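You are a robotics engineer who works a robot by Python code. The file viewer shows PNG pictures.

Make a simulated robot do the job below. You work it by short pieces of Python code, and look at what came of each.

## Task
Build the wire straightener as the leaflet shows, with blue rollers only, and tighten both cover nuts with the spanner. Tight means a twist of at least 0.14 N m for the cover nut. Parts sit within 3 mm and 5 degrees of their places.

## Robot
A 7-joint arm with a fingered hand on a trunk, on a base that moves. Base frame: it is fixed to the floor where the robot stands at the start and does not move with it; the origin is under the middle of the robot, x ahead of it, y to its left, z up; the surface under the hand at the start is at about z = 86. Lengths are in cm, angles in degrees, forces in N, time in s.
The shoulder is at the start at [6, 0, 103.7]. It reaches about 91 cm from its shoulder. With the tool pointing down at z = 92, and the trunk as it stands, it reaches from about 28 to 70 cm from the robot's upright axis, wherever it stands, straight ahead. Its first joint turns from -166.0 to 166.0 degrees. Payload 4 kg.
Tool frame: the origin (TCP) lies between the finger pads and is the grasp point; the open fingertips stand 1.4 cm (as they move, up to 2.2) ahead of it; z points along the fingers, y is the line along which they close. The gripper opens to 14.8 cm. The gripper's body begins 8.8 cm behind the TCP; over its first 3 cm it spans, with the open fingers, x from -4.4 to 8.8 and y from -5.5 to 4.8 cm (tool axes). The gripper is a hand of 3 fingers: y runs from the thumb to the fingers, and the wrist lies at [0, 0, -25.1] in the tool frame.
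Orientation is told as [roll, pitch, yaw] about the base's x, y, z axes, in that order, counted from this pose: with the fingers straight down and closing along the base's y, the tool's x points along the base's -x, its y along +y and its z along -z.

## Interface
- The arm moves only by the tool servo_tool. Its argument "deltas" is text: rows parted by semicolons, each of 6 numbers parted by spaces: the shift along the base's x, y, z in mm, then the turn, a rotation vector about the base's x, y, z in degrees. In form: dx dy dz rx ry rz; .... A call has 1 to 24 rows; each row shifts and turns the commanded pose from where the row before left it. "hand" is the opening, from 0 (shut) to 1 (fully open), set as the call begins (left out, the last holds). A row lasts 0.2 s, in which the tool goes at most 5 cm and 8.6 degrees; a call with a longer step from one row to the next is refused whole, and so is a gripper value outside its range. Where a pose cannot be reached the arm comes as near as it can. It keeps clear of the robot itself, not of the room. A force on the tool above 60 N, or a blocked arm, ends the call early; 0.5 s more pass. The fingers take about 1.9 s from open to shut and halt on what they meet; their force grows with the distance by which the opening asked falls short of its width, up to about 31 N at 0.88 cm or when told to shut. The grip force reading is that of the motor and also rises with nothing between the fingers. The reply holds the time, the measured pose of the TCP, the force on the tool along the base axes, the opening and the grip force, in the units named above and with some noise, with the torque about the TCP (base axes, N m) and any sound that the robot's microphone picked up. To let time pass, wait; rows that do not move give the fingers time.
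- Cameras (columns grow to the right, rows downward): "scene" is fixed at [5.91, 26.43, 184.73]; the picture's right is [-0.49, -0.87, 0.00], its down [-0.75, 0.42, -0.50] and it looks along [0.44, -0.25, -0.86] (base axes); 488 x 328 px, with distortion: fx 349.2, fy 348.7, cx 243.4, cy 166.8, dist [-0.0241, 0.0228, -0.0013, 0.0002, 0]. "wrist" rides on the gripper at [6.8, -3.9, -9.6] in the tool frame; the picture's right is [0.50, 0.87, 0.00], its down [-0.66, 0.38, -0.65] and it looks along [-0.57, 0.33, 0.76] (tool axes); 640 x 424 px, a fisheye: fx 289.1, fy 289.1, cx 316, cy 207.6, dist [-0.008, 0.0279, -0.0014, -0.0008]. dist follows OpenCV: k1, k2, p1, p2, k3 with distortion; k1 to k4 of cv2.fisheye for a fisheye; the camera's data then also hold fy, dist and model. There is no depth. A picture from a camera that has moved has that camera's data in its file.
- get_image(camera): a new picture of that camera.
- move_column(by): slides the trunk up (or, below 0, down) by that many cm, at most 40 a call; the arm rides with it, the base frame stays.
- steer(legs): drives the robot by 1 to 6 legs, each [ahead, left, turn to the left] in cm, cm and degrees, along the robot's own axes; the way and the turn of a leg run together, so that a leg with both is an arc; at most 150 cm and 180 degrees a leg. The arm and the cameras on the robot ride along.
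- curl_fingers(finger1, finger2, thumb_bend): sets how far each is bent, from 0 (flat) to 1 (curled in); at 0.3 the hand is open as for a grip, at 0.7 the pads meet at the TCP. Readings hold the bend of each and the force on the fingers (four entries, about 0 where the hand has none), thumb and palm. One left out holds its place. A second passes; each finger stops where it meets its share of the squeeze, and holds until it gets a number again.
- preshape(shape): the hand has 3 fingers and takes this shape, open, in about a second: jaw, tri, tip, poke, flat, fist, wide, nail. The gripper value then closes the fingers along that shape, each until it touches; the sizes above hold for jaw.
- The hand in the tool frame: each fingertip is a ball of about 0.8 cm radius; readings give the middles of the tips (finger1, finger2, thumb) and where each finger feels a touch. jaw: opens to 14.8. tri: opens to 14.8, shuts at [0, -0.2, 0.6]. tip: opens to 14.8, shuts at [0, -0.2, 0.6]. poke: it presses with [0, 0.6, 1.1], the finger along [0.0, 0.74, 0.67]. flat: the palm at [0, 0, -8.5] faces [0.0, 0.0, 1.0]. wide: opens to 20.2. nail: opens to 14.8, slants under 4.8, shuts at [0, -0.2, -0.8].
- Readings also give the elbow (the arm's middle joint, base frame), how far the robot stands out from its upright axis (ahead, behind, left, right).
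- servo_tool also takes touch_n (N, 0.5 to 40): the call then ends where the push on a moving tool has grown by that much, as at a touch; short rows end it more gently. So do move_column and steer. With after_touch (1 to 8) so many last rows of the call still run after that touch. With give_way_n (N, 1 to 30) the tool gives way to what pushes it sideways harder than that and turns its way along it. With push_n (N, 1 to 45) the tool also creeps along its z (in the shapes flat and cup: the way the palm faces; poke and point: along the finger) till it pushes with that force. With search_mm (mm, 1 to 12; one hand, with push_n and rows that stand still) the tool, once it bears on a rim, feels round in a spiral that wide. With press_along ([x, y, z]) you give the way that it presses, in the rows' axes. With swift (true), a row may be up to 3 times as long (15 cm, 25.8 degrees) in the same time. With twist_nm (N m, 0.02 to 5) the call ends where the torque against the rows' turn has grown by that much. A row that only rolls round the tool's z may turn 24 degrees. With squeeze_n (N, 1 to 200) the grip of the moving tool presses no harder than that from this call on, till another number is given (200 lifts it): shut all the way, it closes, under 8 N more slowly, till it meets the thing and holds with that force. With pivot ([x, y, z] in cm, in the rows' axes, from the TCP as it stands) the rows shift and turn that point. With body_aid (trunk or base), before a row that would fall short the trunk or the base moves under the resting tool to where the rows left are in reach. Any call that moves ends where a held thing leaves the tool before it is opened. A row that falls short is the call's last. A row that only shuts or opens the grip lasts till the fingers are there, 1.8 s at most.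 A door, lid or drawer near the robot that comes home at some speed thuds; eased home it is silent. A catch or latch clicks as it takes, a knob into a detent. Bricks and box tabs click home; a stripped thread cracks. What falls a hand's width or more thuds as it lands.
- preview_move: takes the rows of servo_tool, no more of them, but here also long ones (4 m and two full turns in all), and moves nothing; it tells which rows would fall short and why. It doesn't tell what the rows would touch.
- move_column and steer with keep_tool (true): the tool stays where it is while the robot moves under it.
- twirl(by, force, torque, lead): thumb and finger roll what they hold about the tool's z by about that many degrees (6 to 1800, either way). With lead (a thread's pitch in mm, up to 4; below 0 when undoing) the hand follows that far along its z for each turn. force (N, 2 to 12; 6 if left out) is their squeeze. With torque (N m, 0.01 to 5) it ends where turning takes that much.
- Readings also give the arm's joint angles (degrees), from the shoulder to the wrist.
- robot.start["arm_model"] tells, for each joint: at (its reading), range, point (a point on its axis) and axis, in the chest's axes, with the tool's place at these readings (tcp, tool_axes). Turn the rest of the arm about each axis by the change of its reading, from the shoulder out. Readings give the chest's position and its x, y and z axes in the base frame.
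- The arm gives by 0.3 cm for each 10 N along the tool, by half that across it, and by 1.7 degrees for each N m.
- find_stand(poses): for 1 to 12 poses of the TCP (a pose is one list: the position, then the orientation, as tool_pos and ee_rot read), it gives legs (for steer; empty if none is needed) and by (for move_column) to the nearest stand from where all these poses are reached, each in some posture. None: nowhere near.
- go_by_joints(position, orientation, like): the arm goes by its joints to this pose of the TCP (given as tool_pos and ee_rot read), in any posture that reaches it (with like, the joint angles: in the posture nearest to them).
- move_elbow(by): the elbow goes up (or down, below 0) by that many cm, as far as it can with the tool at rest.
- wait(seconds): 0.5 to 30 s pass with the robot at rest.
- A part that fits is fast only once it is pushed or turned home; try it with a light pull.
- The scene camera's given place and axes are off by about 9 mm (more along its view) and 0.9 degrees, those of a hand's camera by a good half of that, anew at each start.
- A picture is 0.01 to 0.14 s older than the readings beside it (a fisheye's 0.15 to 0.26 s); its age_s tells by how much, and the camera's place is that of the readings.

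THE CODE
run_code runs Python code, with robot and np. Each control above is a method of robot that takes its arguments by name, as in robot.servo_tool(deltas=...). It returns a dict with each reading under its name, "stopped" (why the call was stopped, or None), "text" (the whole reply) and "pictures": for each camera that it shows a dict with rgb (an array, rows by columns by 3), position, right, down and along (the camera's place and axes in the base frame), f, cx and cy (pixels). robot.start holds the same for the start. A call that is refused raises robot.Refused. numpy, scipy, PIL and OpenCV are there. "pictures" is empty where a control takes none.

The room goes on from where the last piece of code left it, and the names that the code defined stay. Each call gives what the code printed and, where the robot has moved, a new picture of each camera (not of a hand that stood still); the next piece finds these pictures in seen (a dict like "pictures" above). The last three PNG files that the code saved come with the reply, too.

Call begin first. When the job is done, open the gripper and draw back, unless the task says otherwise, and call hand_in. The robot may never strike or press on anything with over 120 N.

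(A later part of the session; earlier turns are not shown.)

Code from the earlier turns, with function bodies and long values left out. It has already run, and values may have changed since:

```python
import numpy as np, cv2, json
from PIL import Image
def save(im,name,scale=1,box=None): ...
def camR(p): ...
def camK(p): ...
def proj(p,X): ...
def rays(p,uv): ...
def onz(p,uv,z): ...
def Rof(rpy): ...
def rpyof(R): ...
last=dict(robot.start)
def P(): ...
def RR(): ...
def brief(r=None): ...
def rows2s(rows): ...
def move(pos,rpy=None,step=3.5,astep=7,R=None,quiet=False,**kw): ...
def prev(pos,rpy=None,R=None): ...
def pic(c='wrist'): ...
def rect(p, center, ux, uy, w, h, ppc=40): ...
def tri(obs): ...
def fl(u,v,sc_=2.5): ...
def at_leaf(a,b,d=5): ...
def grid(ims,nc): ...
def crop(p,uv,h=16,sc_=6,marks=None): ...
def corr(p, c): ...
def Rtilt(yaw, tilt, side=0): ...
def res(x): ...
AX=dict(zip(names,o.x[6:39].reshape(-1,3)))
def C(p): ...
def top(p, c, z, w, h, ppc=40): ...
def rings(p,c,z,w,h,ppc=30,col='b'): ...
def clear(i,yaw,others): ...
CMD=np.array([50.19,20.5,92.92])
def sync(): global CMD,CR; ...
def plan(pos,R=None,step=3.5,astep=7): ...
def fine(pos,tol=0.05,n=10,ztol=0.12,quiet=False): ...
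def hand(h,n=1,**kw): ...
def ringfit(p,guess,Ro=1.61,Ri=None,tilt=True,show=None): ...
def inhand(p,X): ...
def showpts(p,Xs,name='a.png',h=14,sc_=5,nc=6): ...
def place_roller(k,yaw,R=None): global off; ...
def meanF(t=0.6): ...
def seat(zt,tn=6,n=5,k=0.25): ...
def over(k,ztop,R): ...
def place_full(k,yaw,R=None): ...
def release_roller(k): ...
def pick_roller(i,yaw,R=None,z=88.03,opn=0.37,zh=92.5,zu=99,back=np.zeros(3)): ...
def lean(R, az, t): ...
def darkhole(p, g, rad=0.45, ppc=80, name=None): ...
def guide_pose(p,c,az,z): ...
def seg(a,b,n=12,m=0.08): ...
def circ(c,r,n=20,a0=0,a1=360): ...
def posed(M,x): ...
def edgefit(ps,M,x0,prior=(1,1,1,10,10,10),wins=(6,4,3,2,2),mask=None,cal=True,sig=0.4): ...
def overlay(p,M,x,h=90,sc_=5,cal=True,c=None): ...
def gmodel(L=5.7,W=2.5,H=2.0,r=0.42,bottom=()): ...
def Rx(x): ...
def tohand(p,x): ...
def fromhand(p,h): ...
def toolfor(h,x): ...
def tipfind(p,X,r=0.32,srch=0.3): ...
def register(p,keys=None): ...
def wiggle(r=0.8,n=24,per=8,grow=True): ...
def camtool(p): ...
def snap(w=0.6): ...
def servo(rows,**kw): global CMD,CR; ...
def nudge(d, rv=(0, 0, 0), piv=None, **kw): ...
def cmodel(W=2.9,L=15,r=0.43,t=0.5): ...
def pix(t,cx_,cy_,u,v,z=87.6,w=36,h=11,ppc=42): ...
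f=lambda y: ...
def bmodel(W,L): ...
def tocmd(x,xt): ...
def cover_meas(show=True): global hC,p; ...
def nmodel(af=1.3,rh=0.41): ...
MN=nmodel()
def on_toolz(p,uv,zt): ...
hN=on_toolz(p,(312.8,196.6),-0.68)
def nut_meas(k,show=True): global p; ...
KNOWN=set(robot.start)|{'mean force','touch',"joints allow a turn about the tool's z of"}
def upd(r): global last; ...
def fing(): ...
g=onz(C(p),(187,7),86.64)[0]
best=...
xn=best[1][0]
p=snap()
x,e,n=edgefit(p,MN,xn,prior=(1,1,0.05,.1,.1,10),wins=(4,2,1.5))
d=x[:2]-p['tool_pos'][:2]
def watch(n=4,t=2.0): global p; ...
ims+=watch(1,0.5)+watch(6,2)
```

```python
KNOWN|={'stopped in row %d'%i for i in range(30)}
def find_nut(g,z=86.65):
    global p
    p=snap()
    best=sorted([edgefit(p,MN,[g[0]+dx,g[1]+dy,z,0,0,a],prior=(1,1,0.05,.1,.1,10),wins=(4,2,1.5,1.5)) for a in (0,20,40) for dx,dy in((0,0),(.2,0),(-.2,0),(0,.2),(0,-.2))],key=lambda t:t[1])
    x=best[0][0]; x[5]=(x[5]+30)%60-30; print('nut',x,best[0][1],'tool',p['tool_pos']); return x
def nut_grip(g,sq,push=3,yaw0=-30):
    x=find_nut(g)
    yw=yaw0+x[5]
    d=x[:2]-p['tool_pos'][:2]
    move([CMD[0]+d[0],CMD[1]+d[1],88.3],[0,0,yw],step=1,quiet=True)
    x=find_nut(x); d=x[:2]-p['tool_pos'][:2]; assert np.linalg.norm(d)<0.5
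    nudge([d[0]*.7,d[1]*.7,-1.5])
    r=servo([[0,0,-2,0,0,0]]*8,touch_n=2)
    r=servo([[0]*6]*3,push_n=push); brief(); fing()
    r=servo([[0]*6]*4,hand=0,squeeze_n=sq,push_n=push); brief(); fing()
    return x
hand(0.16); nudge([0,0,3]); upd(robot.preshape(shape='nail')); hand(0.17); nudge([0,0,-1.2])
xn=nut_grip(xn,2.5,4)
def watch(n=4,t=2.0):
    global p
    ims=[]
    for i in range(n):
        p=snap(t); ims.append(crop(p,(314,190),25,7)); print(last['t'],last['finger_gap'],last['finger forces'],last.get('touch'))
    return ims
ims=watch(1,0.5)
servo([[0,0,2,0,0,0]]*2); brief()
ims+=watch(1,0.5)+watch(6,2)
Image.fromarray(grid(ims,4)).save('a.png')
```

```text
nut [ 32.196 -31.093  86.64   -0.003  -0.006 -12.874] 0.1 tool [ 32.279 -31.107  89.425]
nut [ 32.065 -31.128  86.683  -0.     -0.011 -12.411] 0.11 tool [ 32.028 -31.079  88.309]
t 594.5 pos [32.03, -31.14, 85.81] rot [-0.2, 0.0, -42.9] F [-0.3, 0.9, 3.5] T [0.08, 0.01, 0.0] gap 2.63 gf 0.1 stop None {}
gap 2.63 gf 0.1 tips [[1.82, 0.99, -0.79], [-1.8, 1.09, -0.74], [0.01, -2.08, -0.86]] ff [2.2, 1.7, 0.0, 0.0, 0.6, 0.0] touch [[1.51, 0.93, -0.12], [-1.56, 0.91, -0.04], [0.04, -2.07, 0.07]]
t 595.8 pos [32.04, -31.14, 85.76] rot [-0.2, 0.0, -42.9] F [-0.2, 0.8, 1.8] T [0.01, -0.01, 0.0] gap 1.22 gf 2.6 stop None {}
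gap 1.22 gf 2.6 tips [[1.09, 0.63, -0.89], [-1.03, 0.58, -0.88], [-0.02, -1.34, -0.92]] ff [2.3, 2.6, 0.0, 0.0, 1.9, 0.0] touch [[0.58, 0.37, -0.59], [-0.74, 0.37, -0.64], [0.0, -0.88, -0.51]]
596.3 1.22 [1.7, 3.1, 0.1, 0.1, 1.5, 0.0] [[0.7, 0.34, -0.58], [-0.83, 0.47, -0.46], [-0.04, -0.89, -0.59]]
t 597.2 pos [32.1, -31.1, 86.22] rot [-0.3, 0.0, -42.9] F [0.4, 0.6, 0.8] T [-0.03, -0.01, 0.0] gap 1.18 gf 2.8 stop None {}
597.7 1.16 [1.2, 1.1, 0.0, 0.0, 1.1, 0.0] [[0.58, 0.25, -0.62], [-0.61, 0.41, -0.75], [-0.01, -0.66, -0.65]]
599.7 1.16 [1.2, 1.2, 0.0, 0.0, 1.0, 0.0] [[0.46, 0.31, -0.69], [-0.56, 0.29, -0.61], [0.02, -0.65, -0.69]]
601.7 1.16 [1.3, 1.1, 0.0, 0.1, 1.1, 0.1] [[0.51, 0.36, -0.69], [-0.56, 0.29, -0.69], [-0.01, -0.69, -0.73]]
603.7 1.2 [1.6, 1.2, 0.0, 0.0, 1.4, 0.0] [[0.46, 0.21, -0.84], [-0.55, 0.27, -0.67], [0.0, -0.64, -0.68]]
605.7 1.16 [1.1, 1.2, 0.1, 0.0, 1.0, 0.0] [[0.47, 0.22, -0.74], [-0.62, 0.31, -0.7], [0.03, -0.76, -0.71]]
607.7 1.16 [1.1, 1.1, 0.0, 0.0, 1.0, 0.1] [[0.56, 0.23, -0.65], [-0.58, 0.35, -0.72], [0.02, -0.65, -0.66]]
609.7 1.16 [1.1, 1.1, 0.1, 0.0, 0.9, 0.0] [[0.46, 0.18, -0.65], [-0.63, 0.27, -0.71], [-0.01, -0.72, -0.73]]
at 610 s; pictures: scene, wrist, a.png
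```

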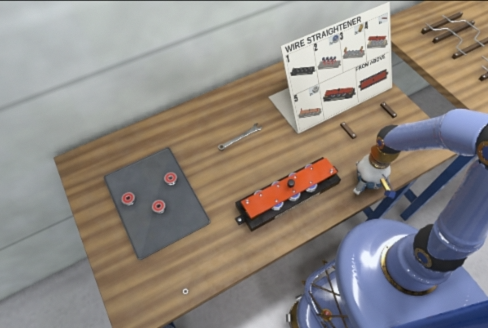

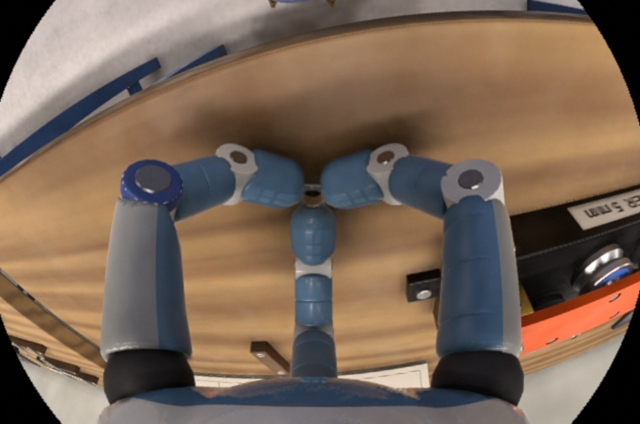

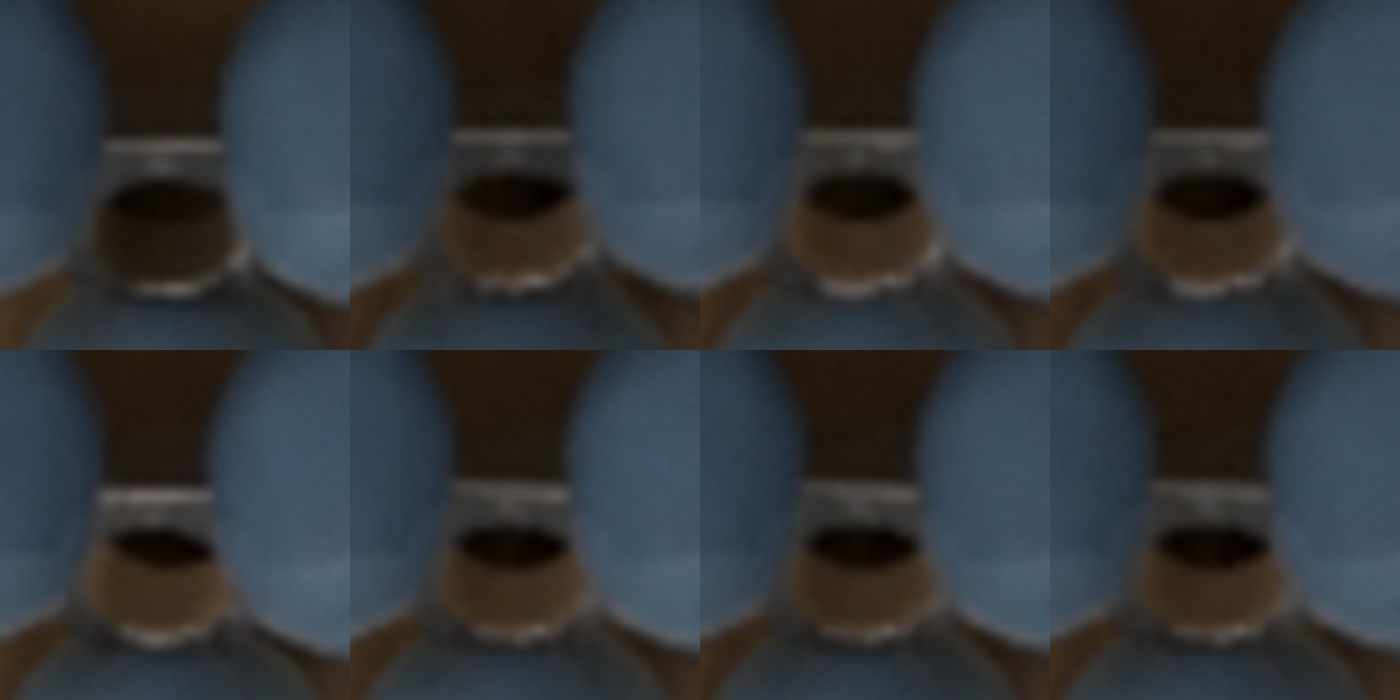

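```python
ims=[]
for i in range(4):
    sg=1 if i%2==0 else -1
    servo([[2*sg,-4*sg,0,0,0,0]]*12); ims+=watch(2,0.5)
Image.fromarray(grid(ims,4)).save('a.png')
```

```text
612.8 1.16 [1.2, 1.2, 0.0, 0.0, 1.1, 0.1] [[0.52, 0.19, -0.77], [-0.65, 0.26, -0.7], [0.04, -0.71, -0.72]]
613.3 1.16 [1.2, 1.1, 0.0, 0.1, 1.1, 0.0] [[0.54, 0.23, -0.71], [-0.54, 0.33, -0.68], [0.0, -0.68, -0.67]]
616.5 1.16 [1.1, 1.2, 0.0, 0.0, 1.0, 0.0] [[0.41, 0.33, -0.76], [-0.64, 0.33, -0.69], [0.03, -0.71, -0.68]]
617.0 1.16 [1.1, 1.0, 0.0, 0.0, 1.0, 0.0] [[0.56, 0.25, -0.75], [-0.57, 0.31, -0.72], [-0.05, -0.69, -0.66]]
620.4 1.14 [1.2, 1.4, 0.0, 0.1, 1.1, 0.0] [[0.51, 0.34, -0.78], [-0.58, 0.24, -0.66], [0.06, -0.66, -0.65]]
621.0 1.14 [1.2, 1.3, 0.0, 0.0, 1.1, 0.1] [[0.45, 0.26, -0.76], [-0.6, 0.32, -0.6], [0.03, -0.62, -0.69]]
624.1 1.15 [0.9, 1.2, 0.1, 0.0, 1.1, 0.0] [[0.53, 0.21, -0.73], [-0.64, 0.33, -0.68], [-0.05, -0.72, -0.74]]
624.6 1.15 [0.9, 1.3, 0.0, 0.0, 1.1, 0.0] [[0.6, 0.26, -0.66], [-0.58, 0.38, -0.69], [0.01, -0.73, -0.71]]
at 625 s; pictures: scene, wrist, a.png
```

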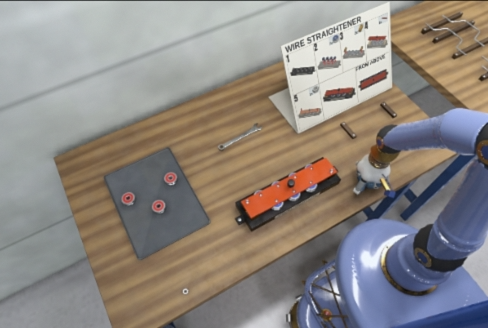

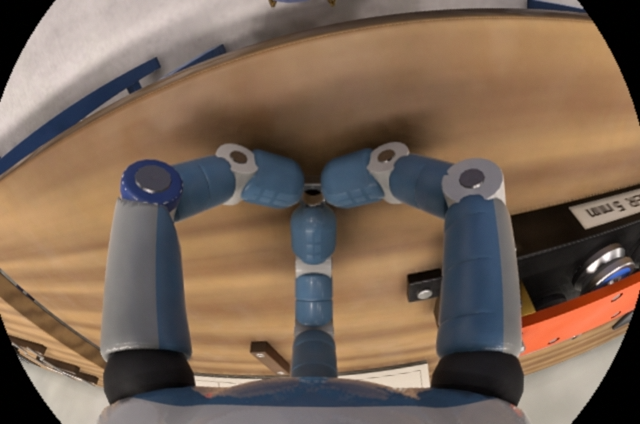

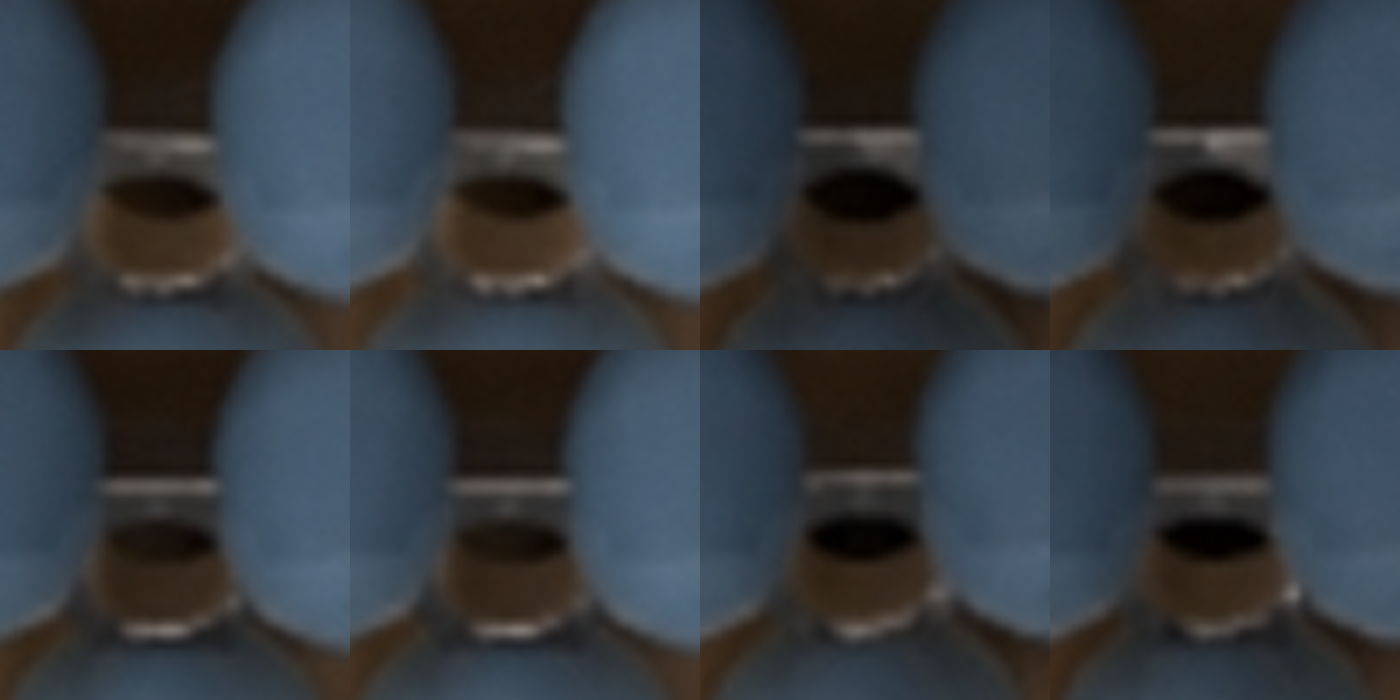

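```python
def carry(pos,step=0.45):
    r=move(pos,step=step,quiet=True); print(P(),r['finger_gap'],r['finger forces'],r['stopped']); assert r['finger_gap']>0.9 and not r['stopped']
carry([39.2,-33,86.6]); carry([39.2,-31,94.6]); carry([AX['SR'][0],AX['SR'][1],94.6])
p=snap()
def zoom(p,c=(314,180),h=35,sc_=14,marks=None,name='a.png'):
    im=crop(p,c,h,sc_,marks).astype(float); im=(255*(im/255)**0.7).astype(np.uint8)
    Image.fromarray(im).save(name); 
def zpix(u,v,c=(314,180),h=35,sc_=14): return np.array([c[0]-h+u/sc_,c[1]-h+v/sc_])
zoom(p,marks=np.vstack([proj(C(p),AX['SR']),proj(C(p),p['tool_pos']+Rof(p['ee_rot'])@hN)])); print(p['tool_pos'],p['ee_rot'])
```

```text
[ 39.06 -32.86  86.64] 0.02 [0.0, 0.0, 0.1, 0.0, 0.0, 0.0] stopped in row 17: the held thing left the tool; the commanded pose is now the measured one
Traceback (most recent call last):
  File "code84", line 4, in <module>
    carry([39.2,-33,86.6]); carry([39.2,-31,94.6]); carry([AX['SR'][0],AX['SR'][1],94.6])
    ~~~~~^^^^^^^^^^^^^^^^^
  File "code84", line 3, in carry
    r=move(pos,step=step,quiet=True); print(P(),r['finger_gap'],r['finger forces'],r['stopped']); assert r['finger_gap']>0.9 and not r['stopped']
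                                                                                                         ^^^^^^^^^^^^^^^^^^^^^^^^^^^^^^^^^^^^^^^^
AssertionError
at 629 s; pictures: scene, wrist
```

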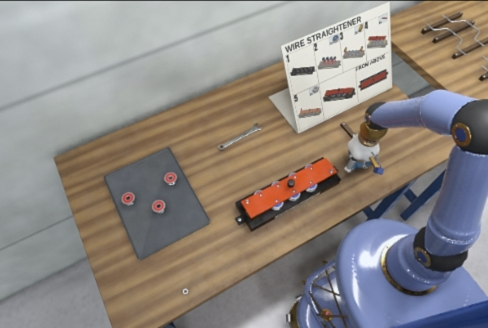

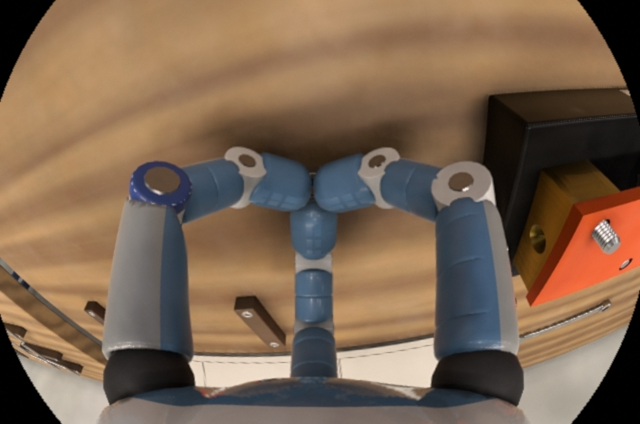

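```python
hand(0.17); nudge([0,0,2.6])
p=snap(); g=onz(C(p),(314,155),86.65)[0]
Image.fromarray(top(C(p),[39.1,-32.9],86.65,5,5,100)).save('b.png')
xn=nut_grip([39.1,-32.9],2.5,4)
ims=watch(1,0.5)
for f in (10,18):
    servo([[0]*6]*6,push_n=f); brief(); fing(); ims+=watch(1,0.5)
servo([[0,0,1.5,0,0,0]]*4); brief(); fing(); ims+=watch(1,0.5)
servo([[0,0,1.5,0,0,0]]*3); brief(); fing(); ims+=watch(4,2)
Image.fromarray(grid(ims,4)).save('a.png')
```

```text
nut [ 38.987 -33.055  86.69    0.003  -0.012 -11.43 ] 0.1 tool [ 39.167 -32.992  89.256]
nut [ 38.837 -33.105  86.678  -0.01   -0.005 -11.957] 0.1 tool [ 38.905 -33.099  88.241]
t 636.7 pos [38.88, -33.02, 85.98] rot [-0.3, -0.2, -41.4] F [0.3, -1.2, 7.6] T [0.0, 0.03, 0.0] gap 2.55 gf 0.0 stop None {}
gap 2.55 gf 0.0 tips [[1.74, 0.97, -0.87], [-1.7, 1.0, -0.81], [-0.02, -2.1, -0.75]] ff [2.1, 2.1, 0.0, 0.1, 3.1, 0.1] touch [[1.66, 0.93, -0.13], [-1.42, 1.0, -0.13], [0.0, -1.85, -0.04]]
t 637.9 pos [38.9, -33.09, 85.95] rot [-0.2, -0.1, -41.4] F [2.1, 0.8, 3.3] T [0.02, -0.01, 0.01] gap 1.19 gf 2.1 stop None {}
gap 1.19 gf 2.1 tips [[1.07, 0.58, -0.91], [-1.14, 0.57, -0.88], [-0.03, -1.43, -0.77]] ff [2.8, 3.0, 0.1, 0.1, 1.7, 0.0] touch [[0.93, 0.47, -0.39], [-0.87, 0.47, -0.42], [-0.02, -0.82, -0.45]]
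638.4 1.23 [3.0, 2.7, 0.0, 0.1, 2.0, 0.0] [[0.95, 0.47, -0.39], [-0.87, 0.45, -0.47], [-0.01, -0.95, -0.54]]
t 639.9 pos [38.92, -33.08, 85.88] rot [-0.2, -0.2, -41.4] F [-1.5, -0.7, 9.1] T [-0.02, 0.02, -0.02] gap 1.35 gf 2.7 stop None {}
gap 1.35 gf 2.7 tips [[1.07, 0.58, -0.91], [-1.14, 0.57, -0.88], [-0.03, -1.44, -0.91]] ff [4.8, 4.4, 0.0, 0.1, 4.4, 0.0] touch [[0.99, 0.54, -0.46], [-0.88, 0.52, -0.38], [0.04, -1.04, -0.39]]
640.5 1.35 [4.9, 4.4, 0.0, 0.0, 4.5, 0.1] [[0.96, 0.48, -0.38], [-0.88, 0.5, -0.45], [-0.04, -1.09, -0.27]]
t 641.9 pos [38.97, -32.99, 85.84] rot [-0.2, -0.2, -41.4] F [-0.1, 0.0, 17.7] T [-0.01, 0.01, 0.0] gap 1.43 gf 2.6 stop None {}
gap 1.43 gf 2.6 tips [[1.04, 0.56, -0.99], [-1.08, 0.68, -1.01], [0.02, -1.31, -0.96]] ff [7.7, 7.0, 0.0, 0.1, 7.7, 0.0] touch [[1.07, 0.51, -0.44], [-0.99, 0.45, -0.34], [0.05, -1.23, -0.36]]
642.4 1.43 [7.7, 6.9, 0.0, 0.1, 7.6, 0.0] [[1.02, 0.5, -0.48], [-0.98, 0.53, -0.39], [0.05, -1.17, -0.38]]
t 643.4 pos [39.0, -33.03, 85.98] rot [-0.2, -0.1, -41.4] F [-0.3, 1.0, 2.0] T [0.01, 0.01, -0.04] gap 1.26 gf 2.9 stop None {}
gap 1.26 gf 2.9 tips [[1.13, 0.59, -0.86], [-1.17, 0.61, -0.91], [-0.01, -1.34, -0.91]] ff [1.9, 1.9, 0.0, 0.1, 1.5, 0.0] touch [[0.73, 0.42, -0.54], [-0.72, 0.44, -0.6], [-0.04, -0.82, -0.61]]
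643.9 1.26 [2.1, 1.9, 0.1, 0.0, 1.6, 0.1] [[0.71, 0.36, -0.5], [-0.77, 0.46, -0.62], [0.09, -0.79, -0.64]]
t 644.8 pos [38.76, -32.91, 86.18] rot [-0.2, -0.1, -41.4] F [-0.3, -0.5, 0.2] T [0.03, 0.01, 0.03] gap 1.2 gf 2.8 stop None {}
gap 1.2 gf 2.8 tips [[1.13, 0.59, -0.86], [-1.17, 0.61, -0.91], [-0.01, -1.34, -0.91]] ff [1.3, 1.5, 0.1, 0.0, 1.1, 0.0] touch [[0.65, 0.28, -0.75], [-0.56, 0.29, -0.75], [0.0, -0.75, -0.69]]
646.8 1.21 [1.3, 1.3, 0.0, 0.1, 1.3, 0.0] [[0.61, 0.39, -0.7], [-0.61, 0.32, -0.72], [0.0, -0.69, -0.75]]
648.8 1.21 [1.1, 1.3, 0.0, 0.0, 1.3, 0.0] [[0.67, 0.34, -0.63], [-0.6, 0.28, -0.71], [-0.02, -0.63, -0.7]]
650.8 1.21 [1.2, 1.4, 0.0, 0.1, 1.3, 0.1] [[0.59, 0.28, -0.64], [-0.58, 0.37, -0.68], [-0.04, -0.72, -0.69]]
652.8 1.21 [1.2, 1.3, 0.0, 0.1, 1.3, 0.0] [[0.54, 0.29, -0.66], [-0.61, 0.41, -0.74], [-0.04, -0.66, -0.71]]
at 653 s; pictures: scene, wrist, b.png, a.png
```

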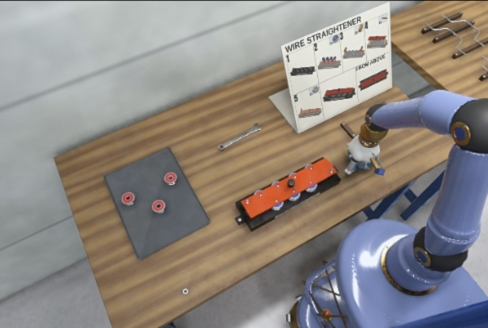

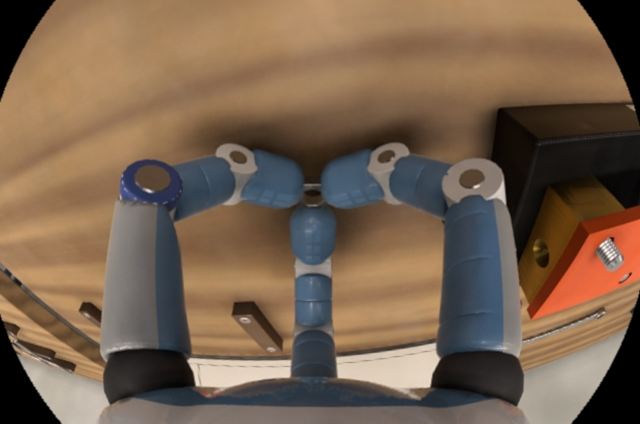

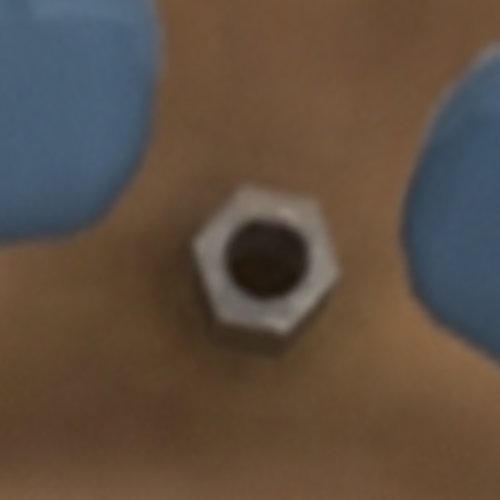

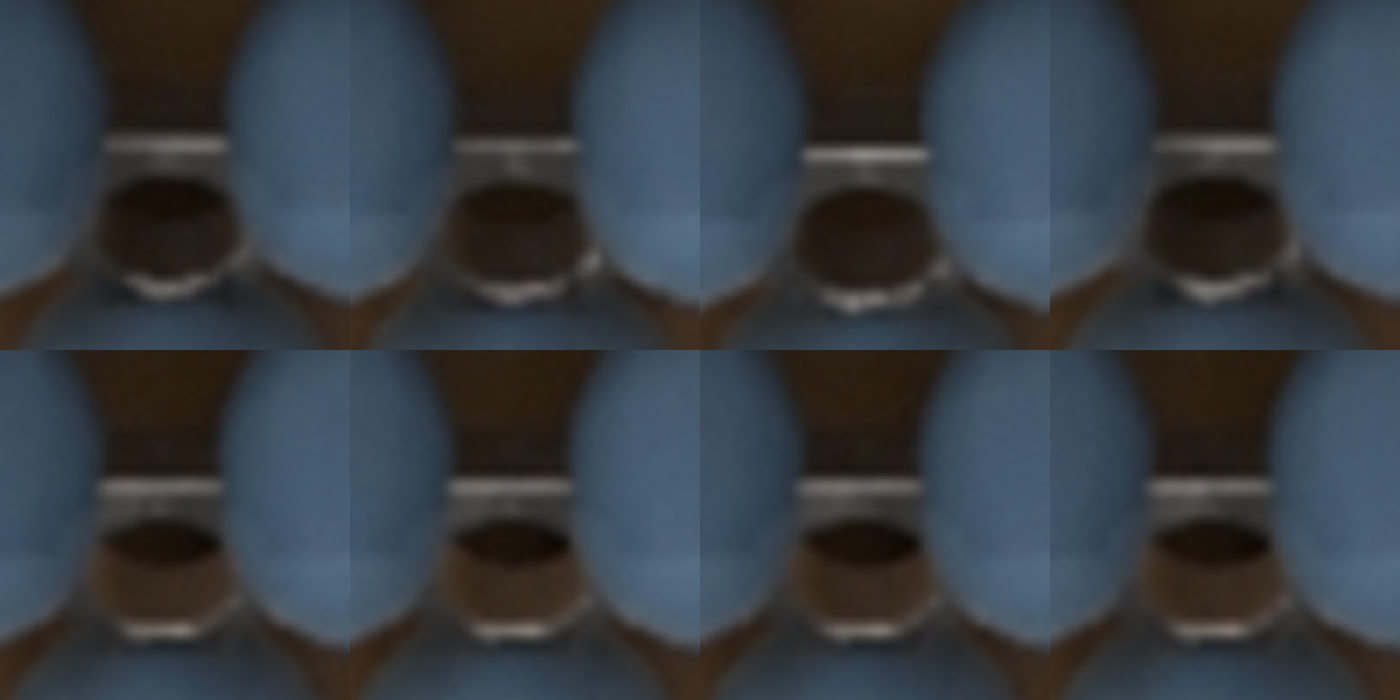

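```python
hand(0.076); fing(); ims=watch(2,1)
servo([[0,0,1.5,0,0,0]]*3); brief(); ims+=watch(2,1)
for i in range(4):
    sg=1 if i%2==0 else -1
    r=servo([[0,-5*sg,0,0,0,0]]*8); ims+=watch(1,1)
    if r['stopped'] or last['finger forces'][0]<0.3: break
Image.fromarray(grid(ims,4)).save('a.png')
```

```text
gap 1.19 gf 0.1 tips [[1.13, 0.59, -0.86], [-1.17, 0.61, -0.91], [-0.01, -1.34, -0.91]] ff [1.1, 1.0, 0.1, 0.0, 1.0, 0.0] touch [[0.61, 0.25, -0.73], [-0.51, 0.32, -0.7], [-0.02, -0.67, -0.71]]
654.2 1.15 [1.1, 1.1, 0.1, 0.1, 1.1, 0.1] [[0.6, 0.32, -0.66], [-0.59, 0.37, -0.69], [-0.01, -0.68, -0.57]]
655.3 1.13 [1.6, 1.6, 0.0, 0.0, 1.6, 0.1] [[0.59, 0.36, -0.68], [-0.58, 0.33, -0.71], [0.02, -0.66, -0.57]]
t 656.3 pos [39.01, -33.11, 86.59] rot [-0.3, -0.1, -41.4] F [0.0, 0.4, -0.2] T [0.02, 0.01, -0.03] gap 1.17 gf 0.1 stop None {}
657.3 1.1 [0.1, 0.0, 0.1, 0.1, 0.1, 0.1] None
658.3 1.1 [0.0, 0.1, 0.0, 0.1, 0.1, 0.0] None
661.3 1.1 [0.1, 0.0, 0.1, 0.0, 0.0, 0.1] None
at 661 s; pictures: scene, wrist, a.png
```

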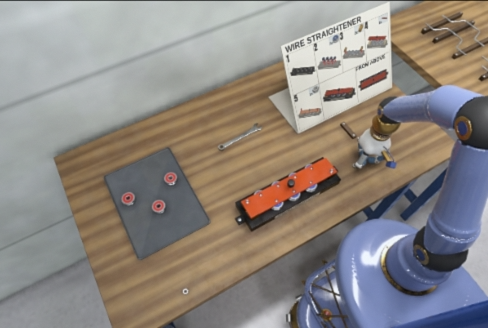

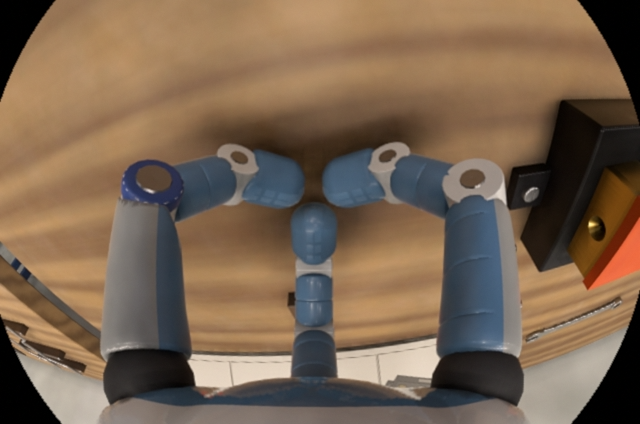

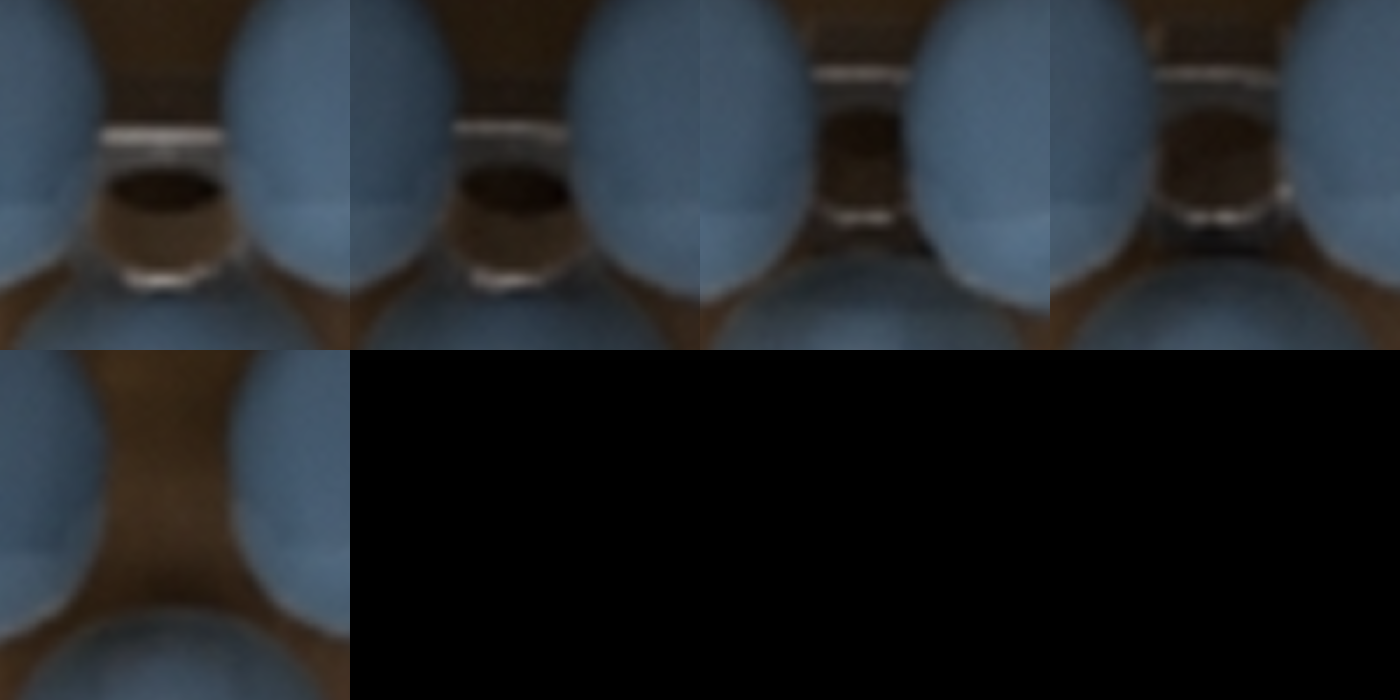

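```python
def attempt(sq,push=3,h=0.9,dwell=8,yaw0=-30,lat=True):
    global xn
    hand(0.17); move([CMD[0],CMD[1],88.6],quiet=True); move([xn[0],xn[1],88.6],quiet=True)
    xn=nut_grip(xn,sq,push,yaw0)
    r=servo([[0,0,h*10,0,0,0]]); t0=last['t']; log=[]
    for i in range(dwell):
        if lat and i>=3: r=servo([[0,4*(1 if i%2==0 else -1),0,0,0,0]]*3)
        else: r=upd(robot.wait(seconds=0.8))
        tz=[t[2] for t in (r.get('touch') or []) if t]; tc=np.mean([t[2] for t in r['fingertips']])
        log.append((round(r['t']-t0,1),r['finger_gap'],round(float(np.mean(r['finger forces'][:2])),1),round(float(np.mean(tz)-tc),2) if tz else None))
        if r['finger_gap']<0.8: break
    print('>>> sq',sq,log)
    if r['finger_gap']>0.8:
        servo([[0,0,-2,0,0,0]]*int(h*5+2),touch_n=2)
    xn[:2]=CMD[:2]
for sq in (5,9,15):
    attempt(sq)
```

```text
nut [ 38.795 -33.07   86.666   0.001  -0.01  -12.191] 0.1 tool [ 38.826 -33.105  88.735]
nut [ 38.838 -33.11   86.641   0.003   0.002 -13.384] 0.11 tool [ 38.889 -33.154  88.398]
t 668.7 pos [39.02, -33.1, 85.93] rot [-0.2, -0.1, -42.4] F [0.3, -0.1, 3.9] T [0.03, -0.06, -0.05] gap 2.53 gf 0.1 stop None {}
gap 2.53 gf 0.1 tips [[1.81, 0.95, -0.78], [-1.79, 0.92, -0.79], [0.03, -2.23, -0.8]] ff [0.1, 3.1, 0.0, 0.1, 0.1, 0.1] touch [None, [-1.4, 0.91, -0.05], None]
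t 669.9 pos [38.93, -33.06, 85.91] rot [-0.2, 0.0, -42.3] F [0.5, 0.5, 0.2] T [-0.01, 0.03, 0.02] gap 1.1 gf 4.7 stop None {}
gap 1.1 gf 4.7 tips [[1.04, 0.62, -0.93], [-1.14, 0.64, -0.89], [-0.05, -1.37, -0.88]] ff [3.3, 3.4, 0.0, 0.0, 2.5, 0.0] touch [[0.66, 0.35, -0.75], [-0.58, 0.39, -0.62], [-0.02, -0.68, -0.77]]
>>> sq 5 [(0.8, 1.09, 2.6, 0.2), (1.6, 1.09, 2.6, 0.23), (2.4, 1.09, 2.6, 0.25), (3.4, 1.09, 2.7, 0.2), (4.4, 1.09, 2.6, 0.26), (5.3, 1.09, 2.6, 0.22), (6.3, 1.09, 2.6, 0.17), (7.4, 1.09, 2.7, 0.19)]
nut [ 38.842 -34.35   86.68   -0.002  -0.004 -12.716] 0.12 tool [ 38.87  -34.487  88.646]
nut [ 38.73  -34.311  86.659   0.001   0.002 -11.31 ] 0.11 tool [ 38.762 -34.228  88.256]
t 687.0 pos [38.73, -34.16, 85.94] rot [0.3, 0.1, -42.7] F [0.5, -0.9, 2.7] T [-0.04, -0.03, 0.01] gap 2.57 gf 0.1 stop None {}
gap 2.57 gf 0.1 tips [[1.81, 1.0, -0.78], [-1.8, 1.1, -0.86], [-0.04, -2.07, -0.75]] ff [0.5, 1.6, 0.1, 0.0, 1.1, 0.0] touch [[1.71, 0.76, 0.04], [-1.63, 0.79, 0.0], [0.07, -2.1, 0.06]]
t 688.3 pos [38.78, -34.33, 85.88] rot [0.3, 0.1, -42.7] F [0.1, -0.4, 1.0] T [-0.03, 0.02, 0.04] gap 1.14 gf 8.6 stop None {}
gap 1.14 gf 8.6 tips [[1.08, 0.6, -0.89], [-0.91, 0.6, -0.96], [0.05, -1.18, -1.0]] ff [5.8, 5.8, 0.0, 0.0, 5.4, 0.0] touch [[0.57, 0.36, -0.66], [-0.51, 0.27, -0.72], [0.01, -0.65, -0.75]]
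>>> sq 9 [(0.8, 1.13, 5.7, 0.29), (1.6, 1.13, 5.8, 0.29), (2.4, 1.13, 5.8, 0.29), (3.2, 1.13, 5.8, 0.28), (4.3, 1.13, 5.8, 0.25), (5.2, 1.13, 5.8, 0.24), (6.1, 1.13, 5.8, 0.3), (7.2, 1.13, 5.7, 0.3)]
nut [ 38.69  -35.563  86.631   0.005   0.002 -12.891] 0.11 tool [ 38.874 -35.58   88.659]
nut [ 38.532 -35.509  86.642   0.001  -0.005 -12.148] 0.11 tool [ 38.616 -35.565  88.286]
t 705.2 pos [38.54, -35.43, 85.99] rot [0.2, 0.2, -42.8] F [0.6, -0.4, 4.4] T [0.01, 0.04, -0.01] gap 2.57 gf 0.1 stop None {}
gap 2.57 gf 0.1 tips [[1.75, 1.04, -0.8], [-1.81, 0.98, -0.84], [0.01, -1.9, -0.83]] ff [1.2, 1.5, 0.0, 0.0, 2.2, 0.0] touch [[1.64, 0.81, -0.08], [-1.64, 0.83, -0.07], [0.06, -2.04, -0.13]]
t 706.4 pos [38.52, -35.4, 85.91] rot [0.2, 0.2, -42.8] F [1.4, 0.1, 0.0] T [0.01, 0.01, 0.01] gap 1.15 gf 15.0 stop None {}
gap 1.15 gf 15.0 tips [[1.02, 0.59, -1.0], [-1.01, 0.65, -0.9], [0.0, -1.23, -0.95]] ff [9.8, 9.9, 0.0, 0.0, 9.6, 0.0] touch [[0.6, 0.27, -0.47], [-0.55, 0.37, -0.51], [0.02, -0.64, -0.58]]
>>> sq 15 [(0.8, 1.09, 10.4, 0.32), (1.6, 1.09, 10.4, 0.31), (2.4, 1.09, 10.5, 0.37), (3.4, 1.09, 10.4, 0.33), (4.4, 1.09, 10.4, 0.32), (5.4, 1.09, 10.4, 0.3), (6.4, 1.09, 10.4, 0.32), (7.4, 1.09, 10.5, 0.38)]
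at 716 s; pictures: scene, wrist
```

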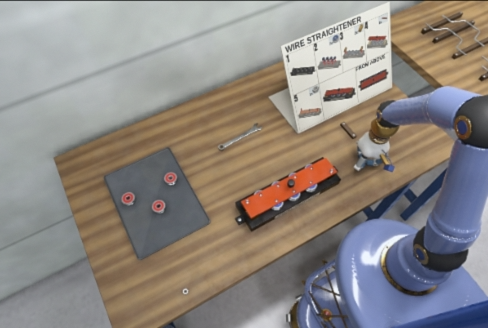

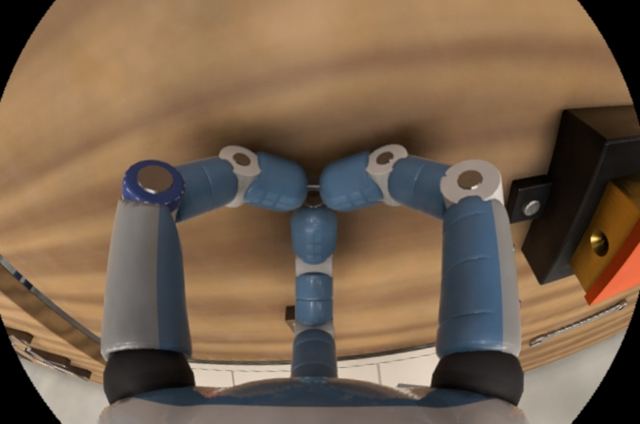

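```python
brief(); fing(); ims=watch(1,0.5)
servo([[0,0,9,0,0,0]]); ims+=watch(1,0.5)
for i in range(6):
    sg=1 if i%2==0 else -1
    r=servo([[0,-10*sg,3*sg,0,0,0]]*3+[[10*sg,0,0,0,0,0]]*3); ims+=watch(1,2)
    if r['stopped'] or last['finger_gap']<0.8: break
Image.fromarray(grid(ims,4)).save('a.png')
```

```text
t 716.2 pos [38.42, -36.57, 85.85] rot [-0.2, 0.0, -42.9] F [-0.7, -0.4, 0.9] T [-0.01, 0.01, 0.02] gap 1.11 gf 14.9 stop stopped in row 6: the force on the tool changed by as much as was asked; the commanded pose now lies on the row's line, as far along as the tool got {}
gap 1.11 gf 14.9 tips [[0.97, 0.63, -0.84], [-1.01, 0.65, -0.9], [-0.02, -1.21, -1.04]] ff [10.9, 11.0, 0.1, 0.0, 12.0, 0.1] touch [[0.62, 0.33, -0.48], [-0.61, 0.31, -0.55], [0.01, -0.75, -0.46]]
716.7 1.11 [11.0, 10.8, 0.0, 0.0, 11.8, 0.0] [[0.61, 0.28, -0.5], [-0.61, 0.31, -0.5], [0.0, -0.73, -0.49]]
717.8 1.11 [10.8, 10.8, 0.1, 0.0, 11.8, 0.1] [[0.66, 0.38, -0.51], [-0.58, 0.32, -0.5], [-0.01, -0.73, -0.51]]
721.3 1.1 [10.8, 10.8, 0.0, 0.0, 11.6, 0.1] [[0.61, 0.26, -0.53], [-0.59, 0.27, -0.57], [0.05, -0.7, -0.5]]
724.9 1.1 [10.9, 10.6, 0.0, 0.0, 11.4, 0.0] [[0.57, 0.36, -0.51], [-0.54, 0.34, -0.56], [-0.11, -0.74, -0.44]]
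728.5 1.05 [11.0, 10.5, 0.1, 0.1, 9.1, 0.0] [[0.57, 0.23, -0.47], [-0.62, 0.25, -0.43], [0.05, -0.66, -0.5]]
732.1 1.05 [11.1, 11.0, 0.0, 0.0, 9.2, 0.0] [[0.56, 0.29, -0.5], [-0.57, 0.27, -0.34], [0.06, -0.66, -0.53]]
735.6 1.04 [10.7, 10.3, 0.0, 0.0, 9.8, 0.0] [[0.63, 0.22, -0.36], [-0.48, 0.41, -0.44], [0.03, -0.65, -0.47]]
739.3 1.04 [10.7, 10.4, 0.0, 0.0, 9.8, 0.0] [[0.69, 0.28, -0.42], [-0.38, 0.27, -0.48], [-0.06, -0.74, -0.49]]
at 739 s; pictures: scene, wrist, a.png
```

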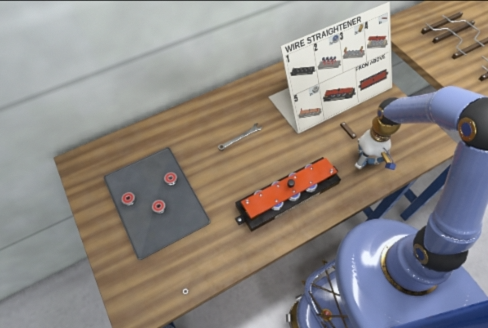

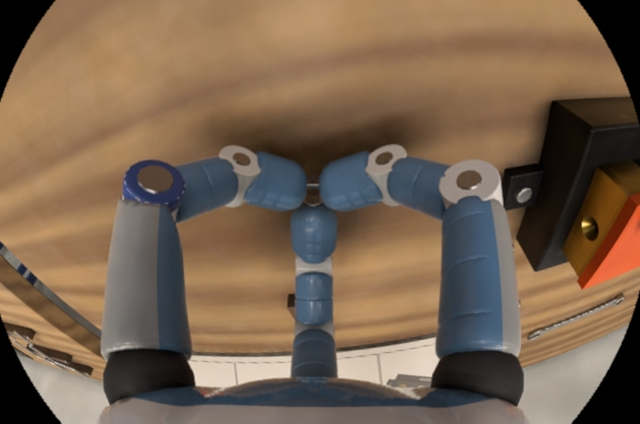

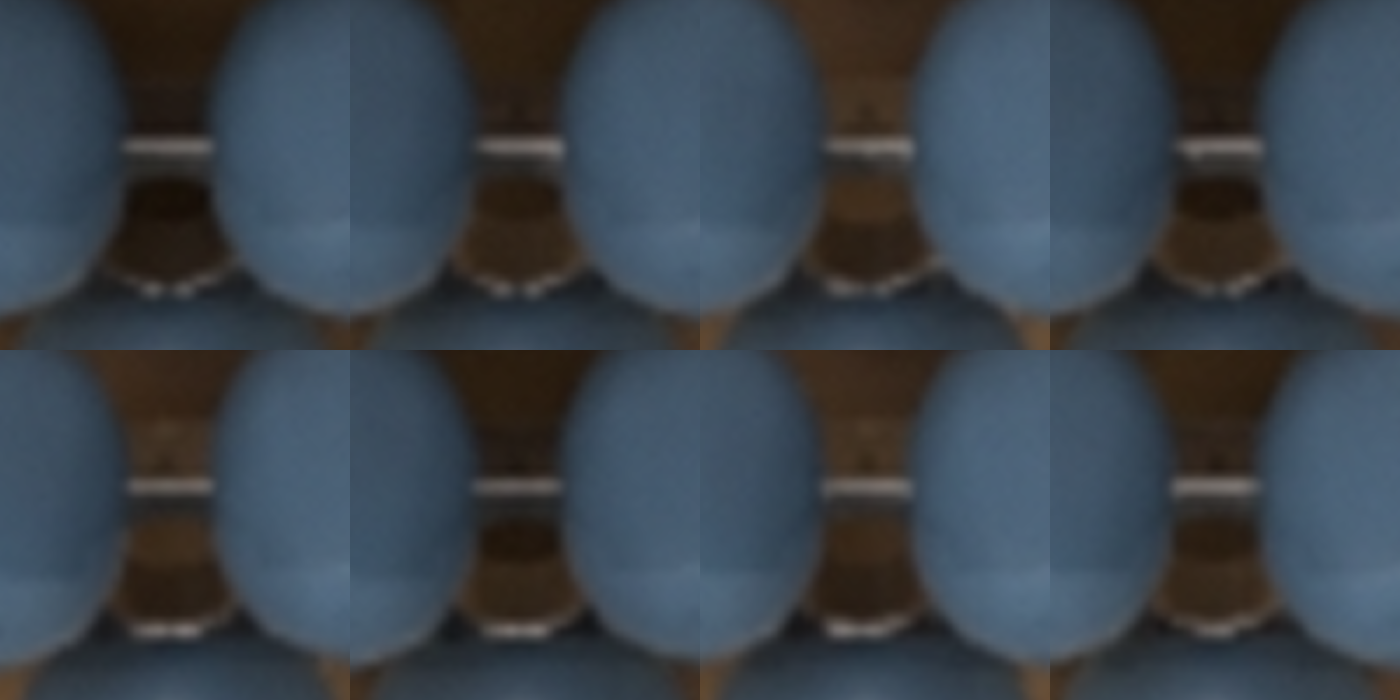

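```python
servo([[0,0,-2,0,0,0]]*8,touch_n=2); xn[:2]=CMD[:2]
hand(0.17); move([CMD[0],CMD[1],88.6],quiet=True)
xn=nut_grip(xn,15,3)
servo([[0,0,8,0,0,0]]); fing()
def carry(pos,step=1.0):
    r=move(pos,step=step,quiet=True); print(P(),r['finger_gap'],r['finger forces'],r['stopped']); assert r['finger_gap']>0.9 and not r['stopped']
carry([39.2,-32.5,94.5]); carry([AX['SR'][0],AX['SR'][1],94.5])
p=snap(0.5); fing()
def zoom(p,c=(314,180),h=35,sc_=14,marks=None,name='a.png'):
    im=crop(p,c,h,sc_,marks).astype(float); im=(255*(im/255)**0.7).astype(np.uint8)
    Image.fromarray(im).save(name); 
def zpix(u,v,c=(314,180),h=35,sc_=14): return np.array([c[0]-h+u/sc_,c[1]-h+v/sc_])
zoom(p,marks=np.vstack([proj(C(p),AX['SR']),proj(C(p),p['tool_pos']+Rof(p['ee_rot'])@hN)])); print(p['tool_pos'],p['ee_rot'],CMD)
```

```text
nut [ 38.441 -36.689  86.667  -0.002   0.003 -13.068] 0.12 tool [ 38.407 -36.709  88.535]
nut [ 38.485 -36.627  86.675  -0.     -0.006 -13.24 ] 0.11 tool [ 38.528 -36.596  88.192]
t 747.9 pos [38.54, -36.63, 85.91] rot [0.3, 0.2, -42.7] F [-0.1, -0.8, 3.5] T [0.02, 0.03, -0.01] gap 2.6 gf 0.0 stop None {}
gap 2.6 gf 0.0 tips [[1.71, 0.97, -0.8], [-1.74, 0.99, -0.8], [-0.02, -1.98, -0.78]] ff [1.5, 1.0, 0.1, 0.0, 1.5, 0.0] touch [[1.63, 0.81, -0.04], [-1.62, 0.78, -0.09], [0.03, -2.05, -0.06]]
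t 749.1 pos [38.56, -36.61, 85.88] rot [0.3, 0.1, -42.9] F [0.8, 0.0, 1.5] T [0.0, 0.02, 0.04] gap 0.97 gf 15.6 stop None {}
gap 0.97 gf 15.6 tips [[0.99, 0.59, -0.9], [-1.0, 0.58, -0.83], [-0.01, -1.17, -0.95]] ff [11.3, 11.2, 0.0, 0.0, 11.1, 0.1] touch [[0.56, 0.34, -0.45], [-0.61, 0.29, -0.51], [-0.01, -0.77, -0.41]]
gap 0.98 gf 14.8 tips [[0.99, 0.59, -0.9], [-1.0, 0.58, -0.83], [-0.01, -1.17, -0.95]] ff [11.2, 11.1, 0.0, 0.1, 11.3, 0.0] touch [[0.61, 0.28, -0.55], [-0.58, 0.31, -0.48], [-0.01, -0.75, -0.46]]
[ 39.19 -32.46  94.58] 0.98 [11.0, 11.1, 0.1, 0.0, 11.1, 0.0] None
[ 39.17 -22.32  94.44] 0.98 [11.0, 11.1, 0.0, 0.0, 11.0, 0.0] None
gap 0.98 gf 15.0 tips [[0.99, 0.59, -0.9], [-1.0, 0.58, -0.83], [-0.01, -1.17, -0.95]] ff [10.9, 11.0, 0.0, 0.1, 11.0, 0.1] touch [[0.56, 0.32, -0.58], [-0.64, 0.28, -0.44], [-0.03, -0.67, -0.49]]
[ 39.314 -22.256  94.517] [  0.244   0.177 -42.862] [ 39.188 -22.415  94.494]
at 755 s; pictures: scene, wrist, a.png
```

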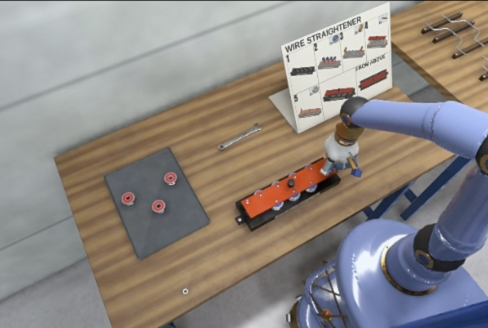

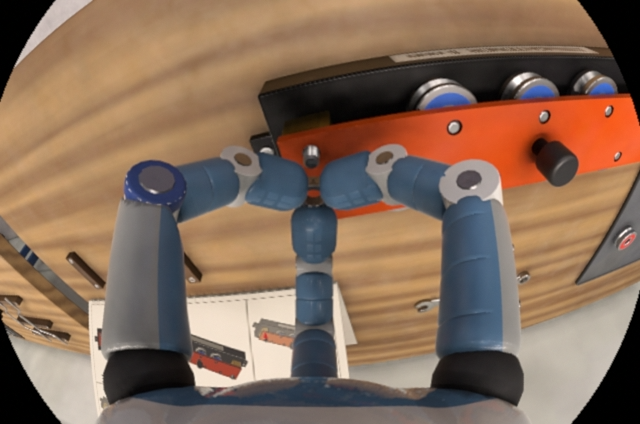

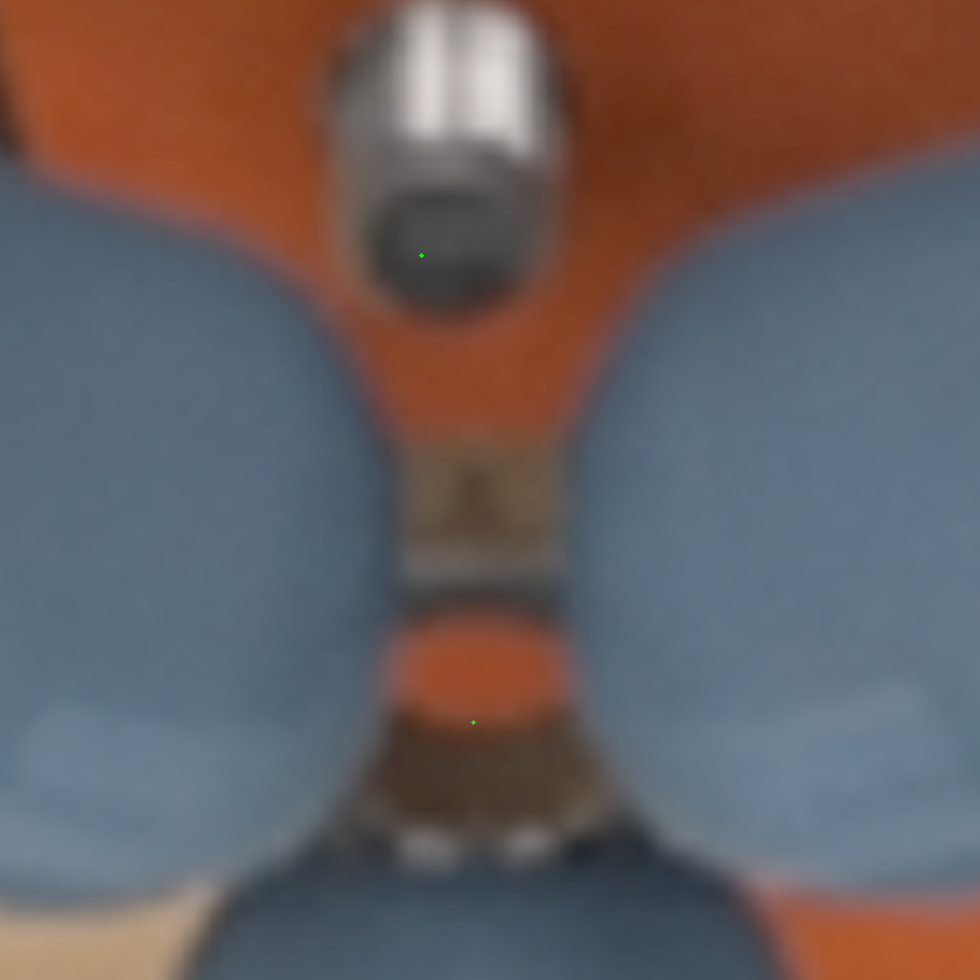

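```python
hN=on_toolz(p,zpix(482,725),-0.72); nut=p['tool_pos']+Rof(p['ee_rot'])@hN
st=onz(C(p),zpix(447,252),AX['SR'][2])[0]; d=st-nut; print(hN,nut,st,d)
nudge([d[0],d[1],-1.4])
p1_=snap(0.5); zoom(p1_,name='b.png',marks=proj(C(p1_),st))
r=servo([[0,0,-1.5,0,0,0]]*8,touch_n=1.5); brief(); fing(); print(meanF())
p=snap(0.5); zoom(p); print(p['tool_pos'])
```

```text
[ 0.118 -0.037 -0.72 ] [ 39.202 -22.207  95.237] [ 39.198 -22.335  92.646] [-0.004 -0.128 -2.591]
t 757.8 pos [39.33, -22.57, 92.57] rot [0.3, 0.2, -42.9] F [0.2, 0.7, 1.3] T [-0.01, -0.02, 0.03] gap 1.01 gf 15.5 stop stopped in row 5: the force on the tool changed by as much as was asked; the commanded pose now lies on the row's line, as far along as the tool got {}
gap 1.01 gf 15.5 tips [[0.99, 0.59, -0.9], [-1.0, 0.58, -0.83], [-0.01, -1.17, -0.95]] ff [10.5, 10.9, 0.0, 0.0, 11.9, 0.0] touch [[0.59, 0.28, -0.44], [-0.61, 0.31, -0.55], [0.03, -0.66, -0.51]]
(array([-0.3 ,  0.74,  0.43]), array([ 0.  ,  0.03, -0.02]))
[ 39.134 -22.52   92.549]
at 759 s; pictures: scene, wrist, b.png, a.png
```

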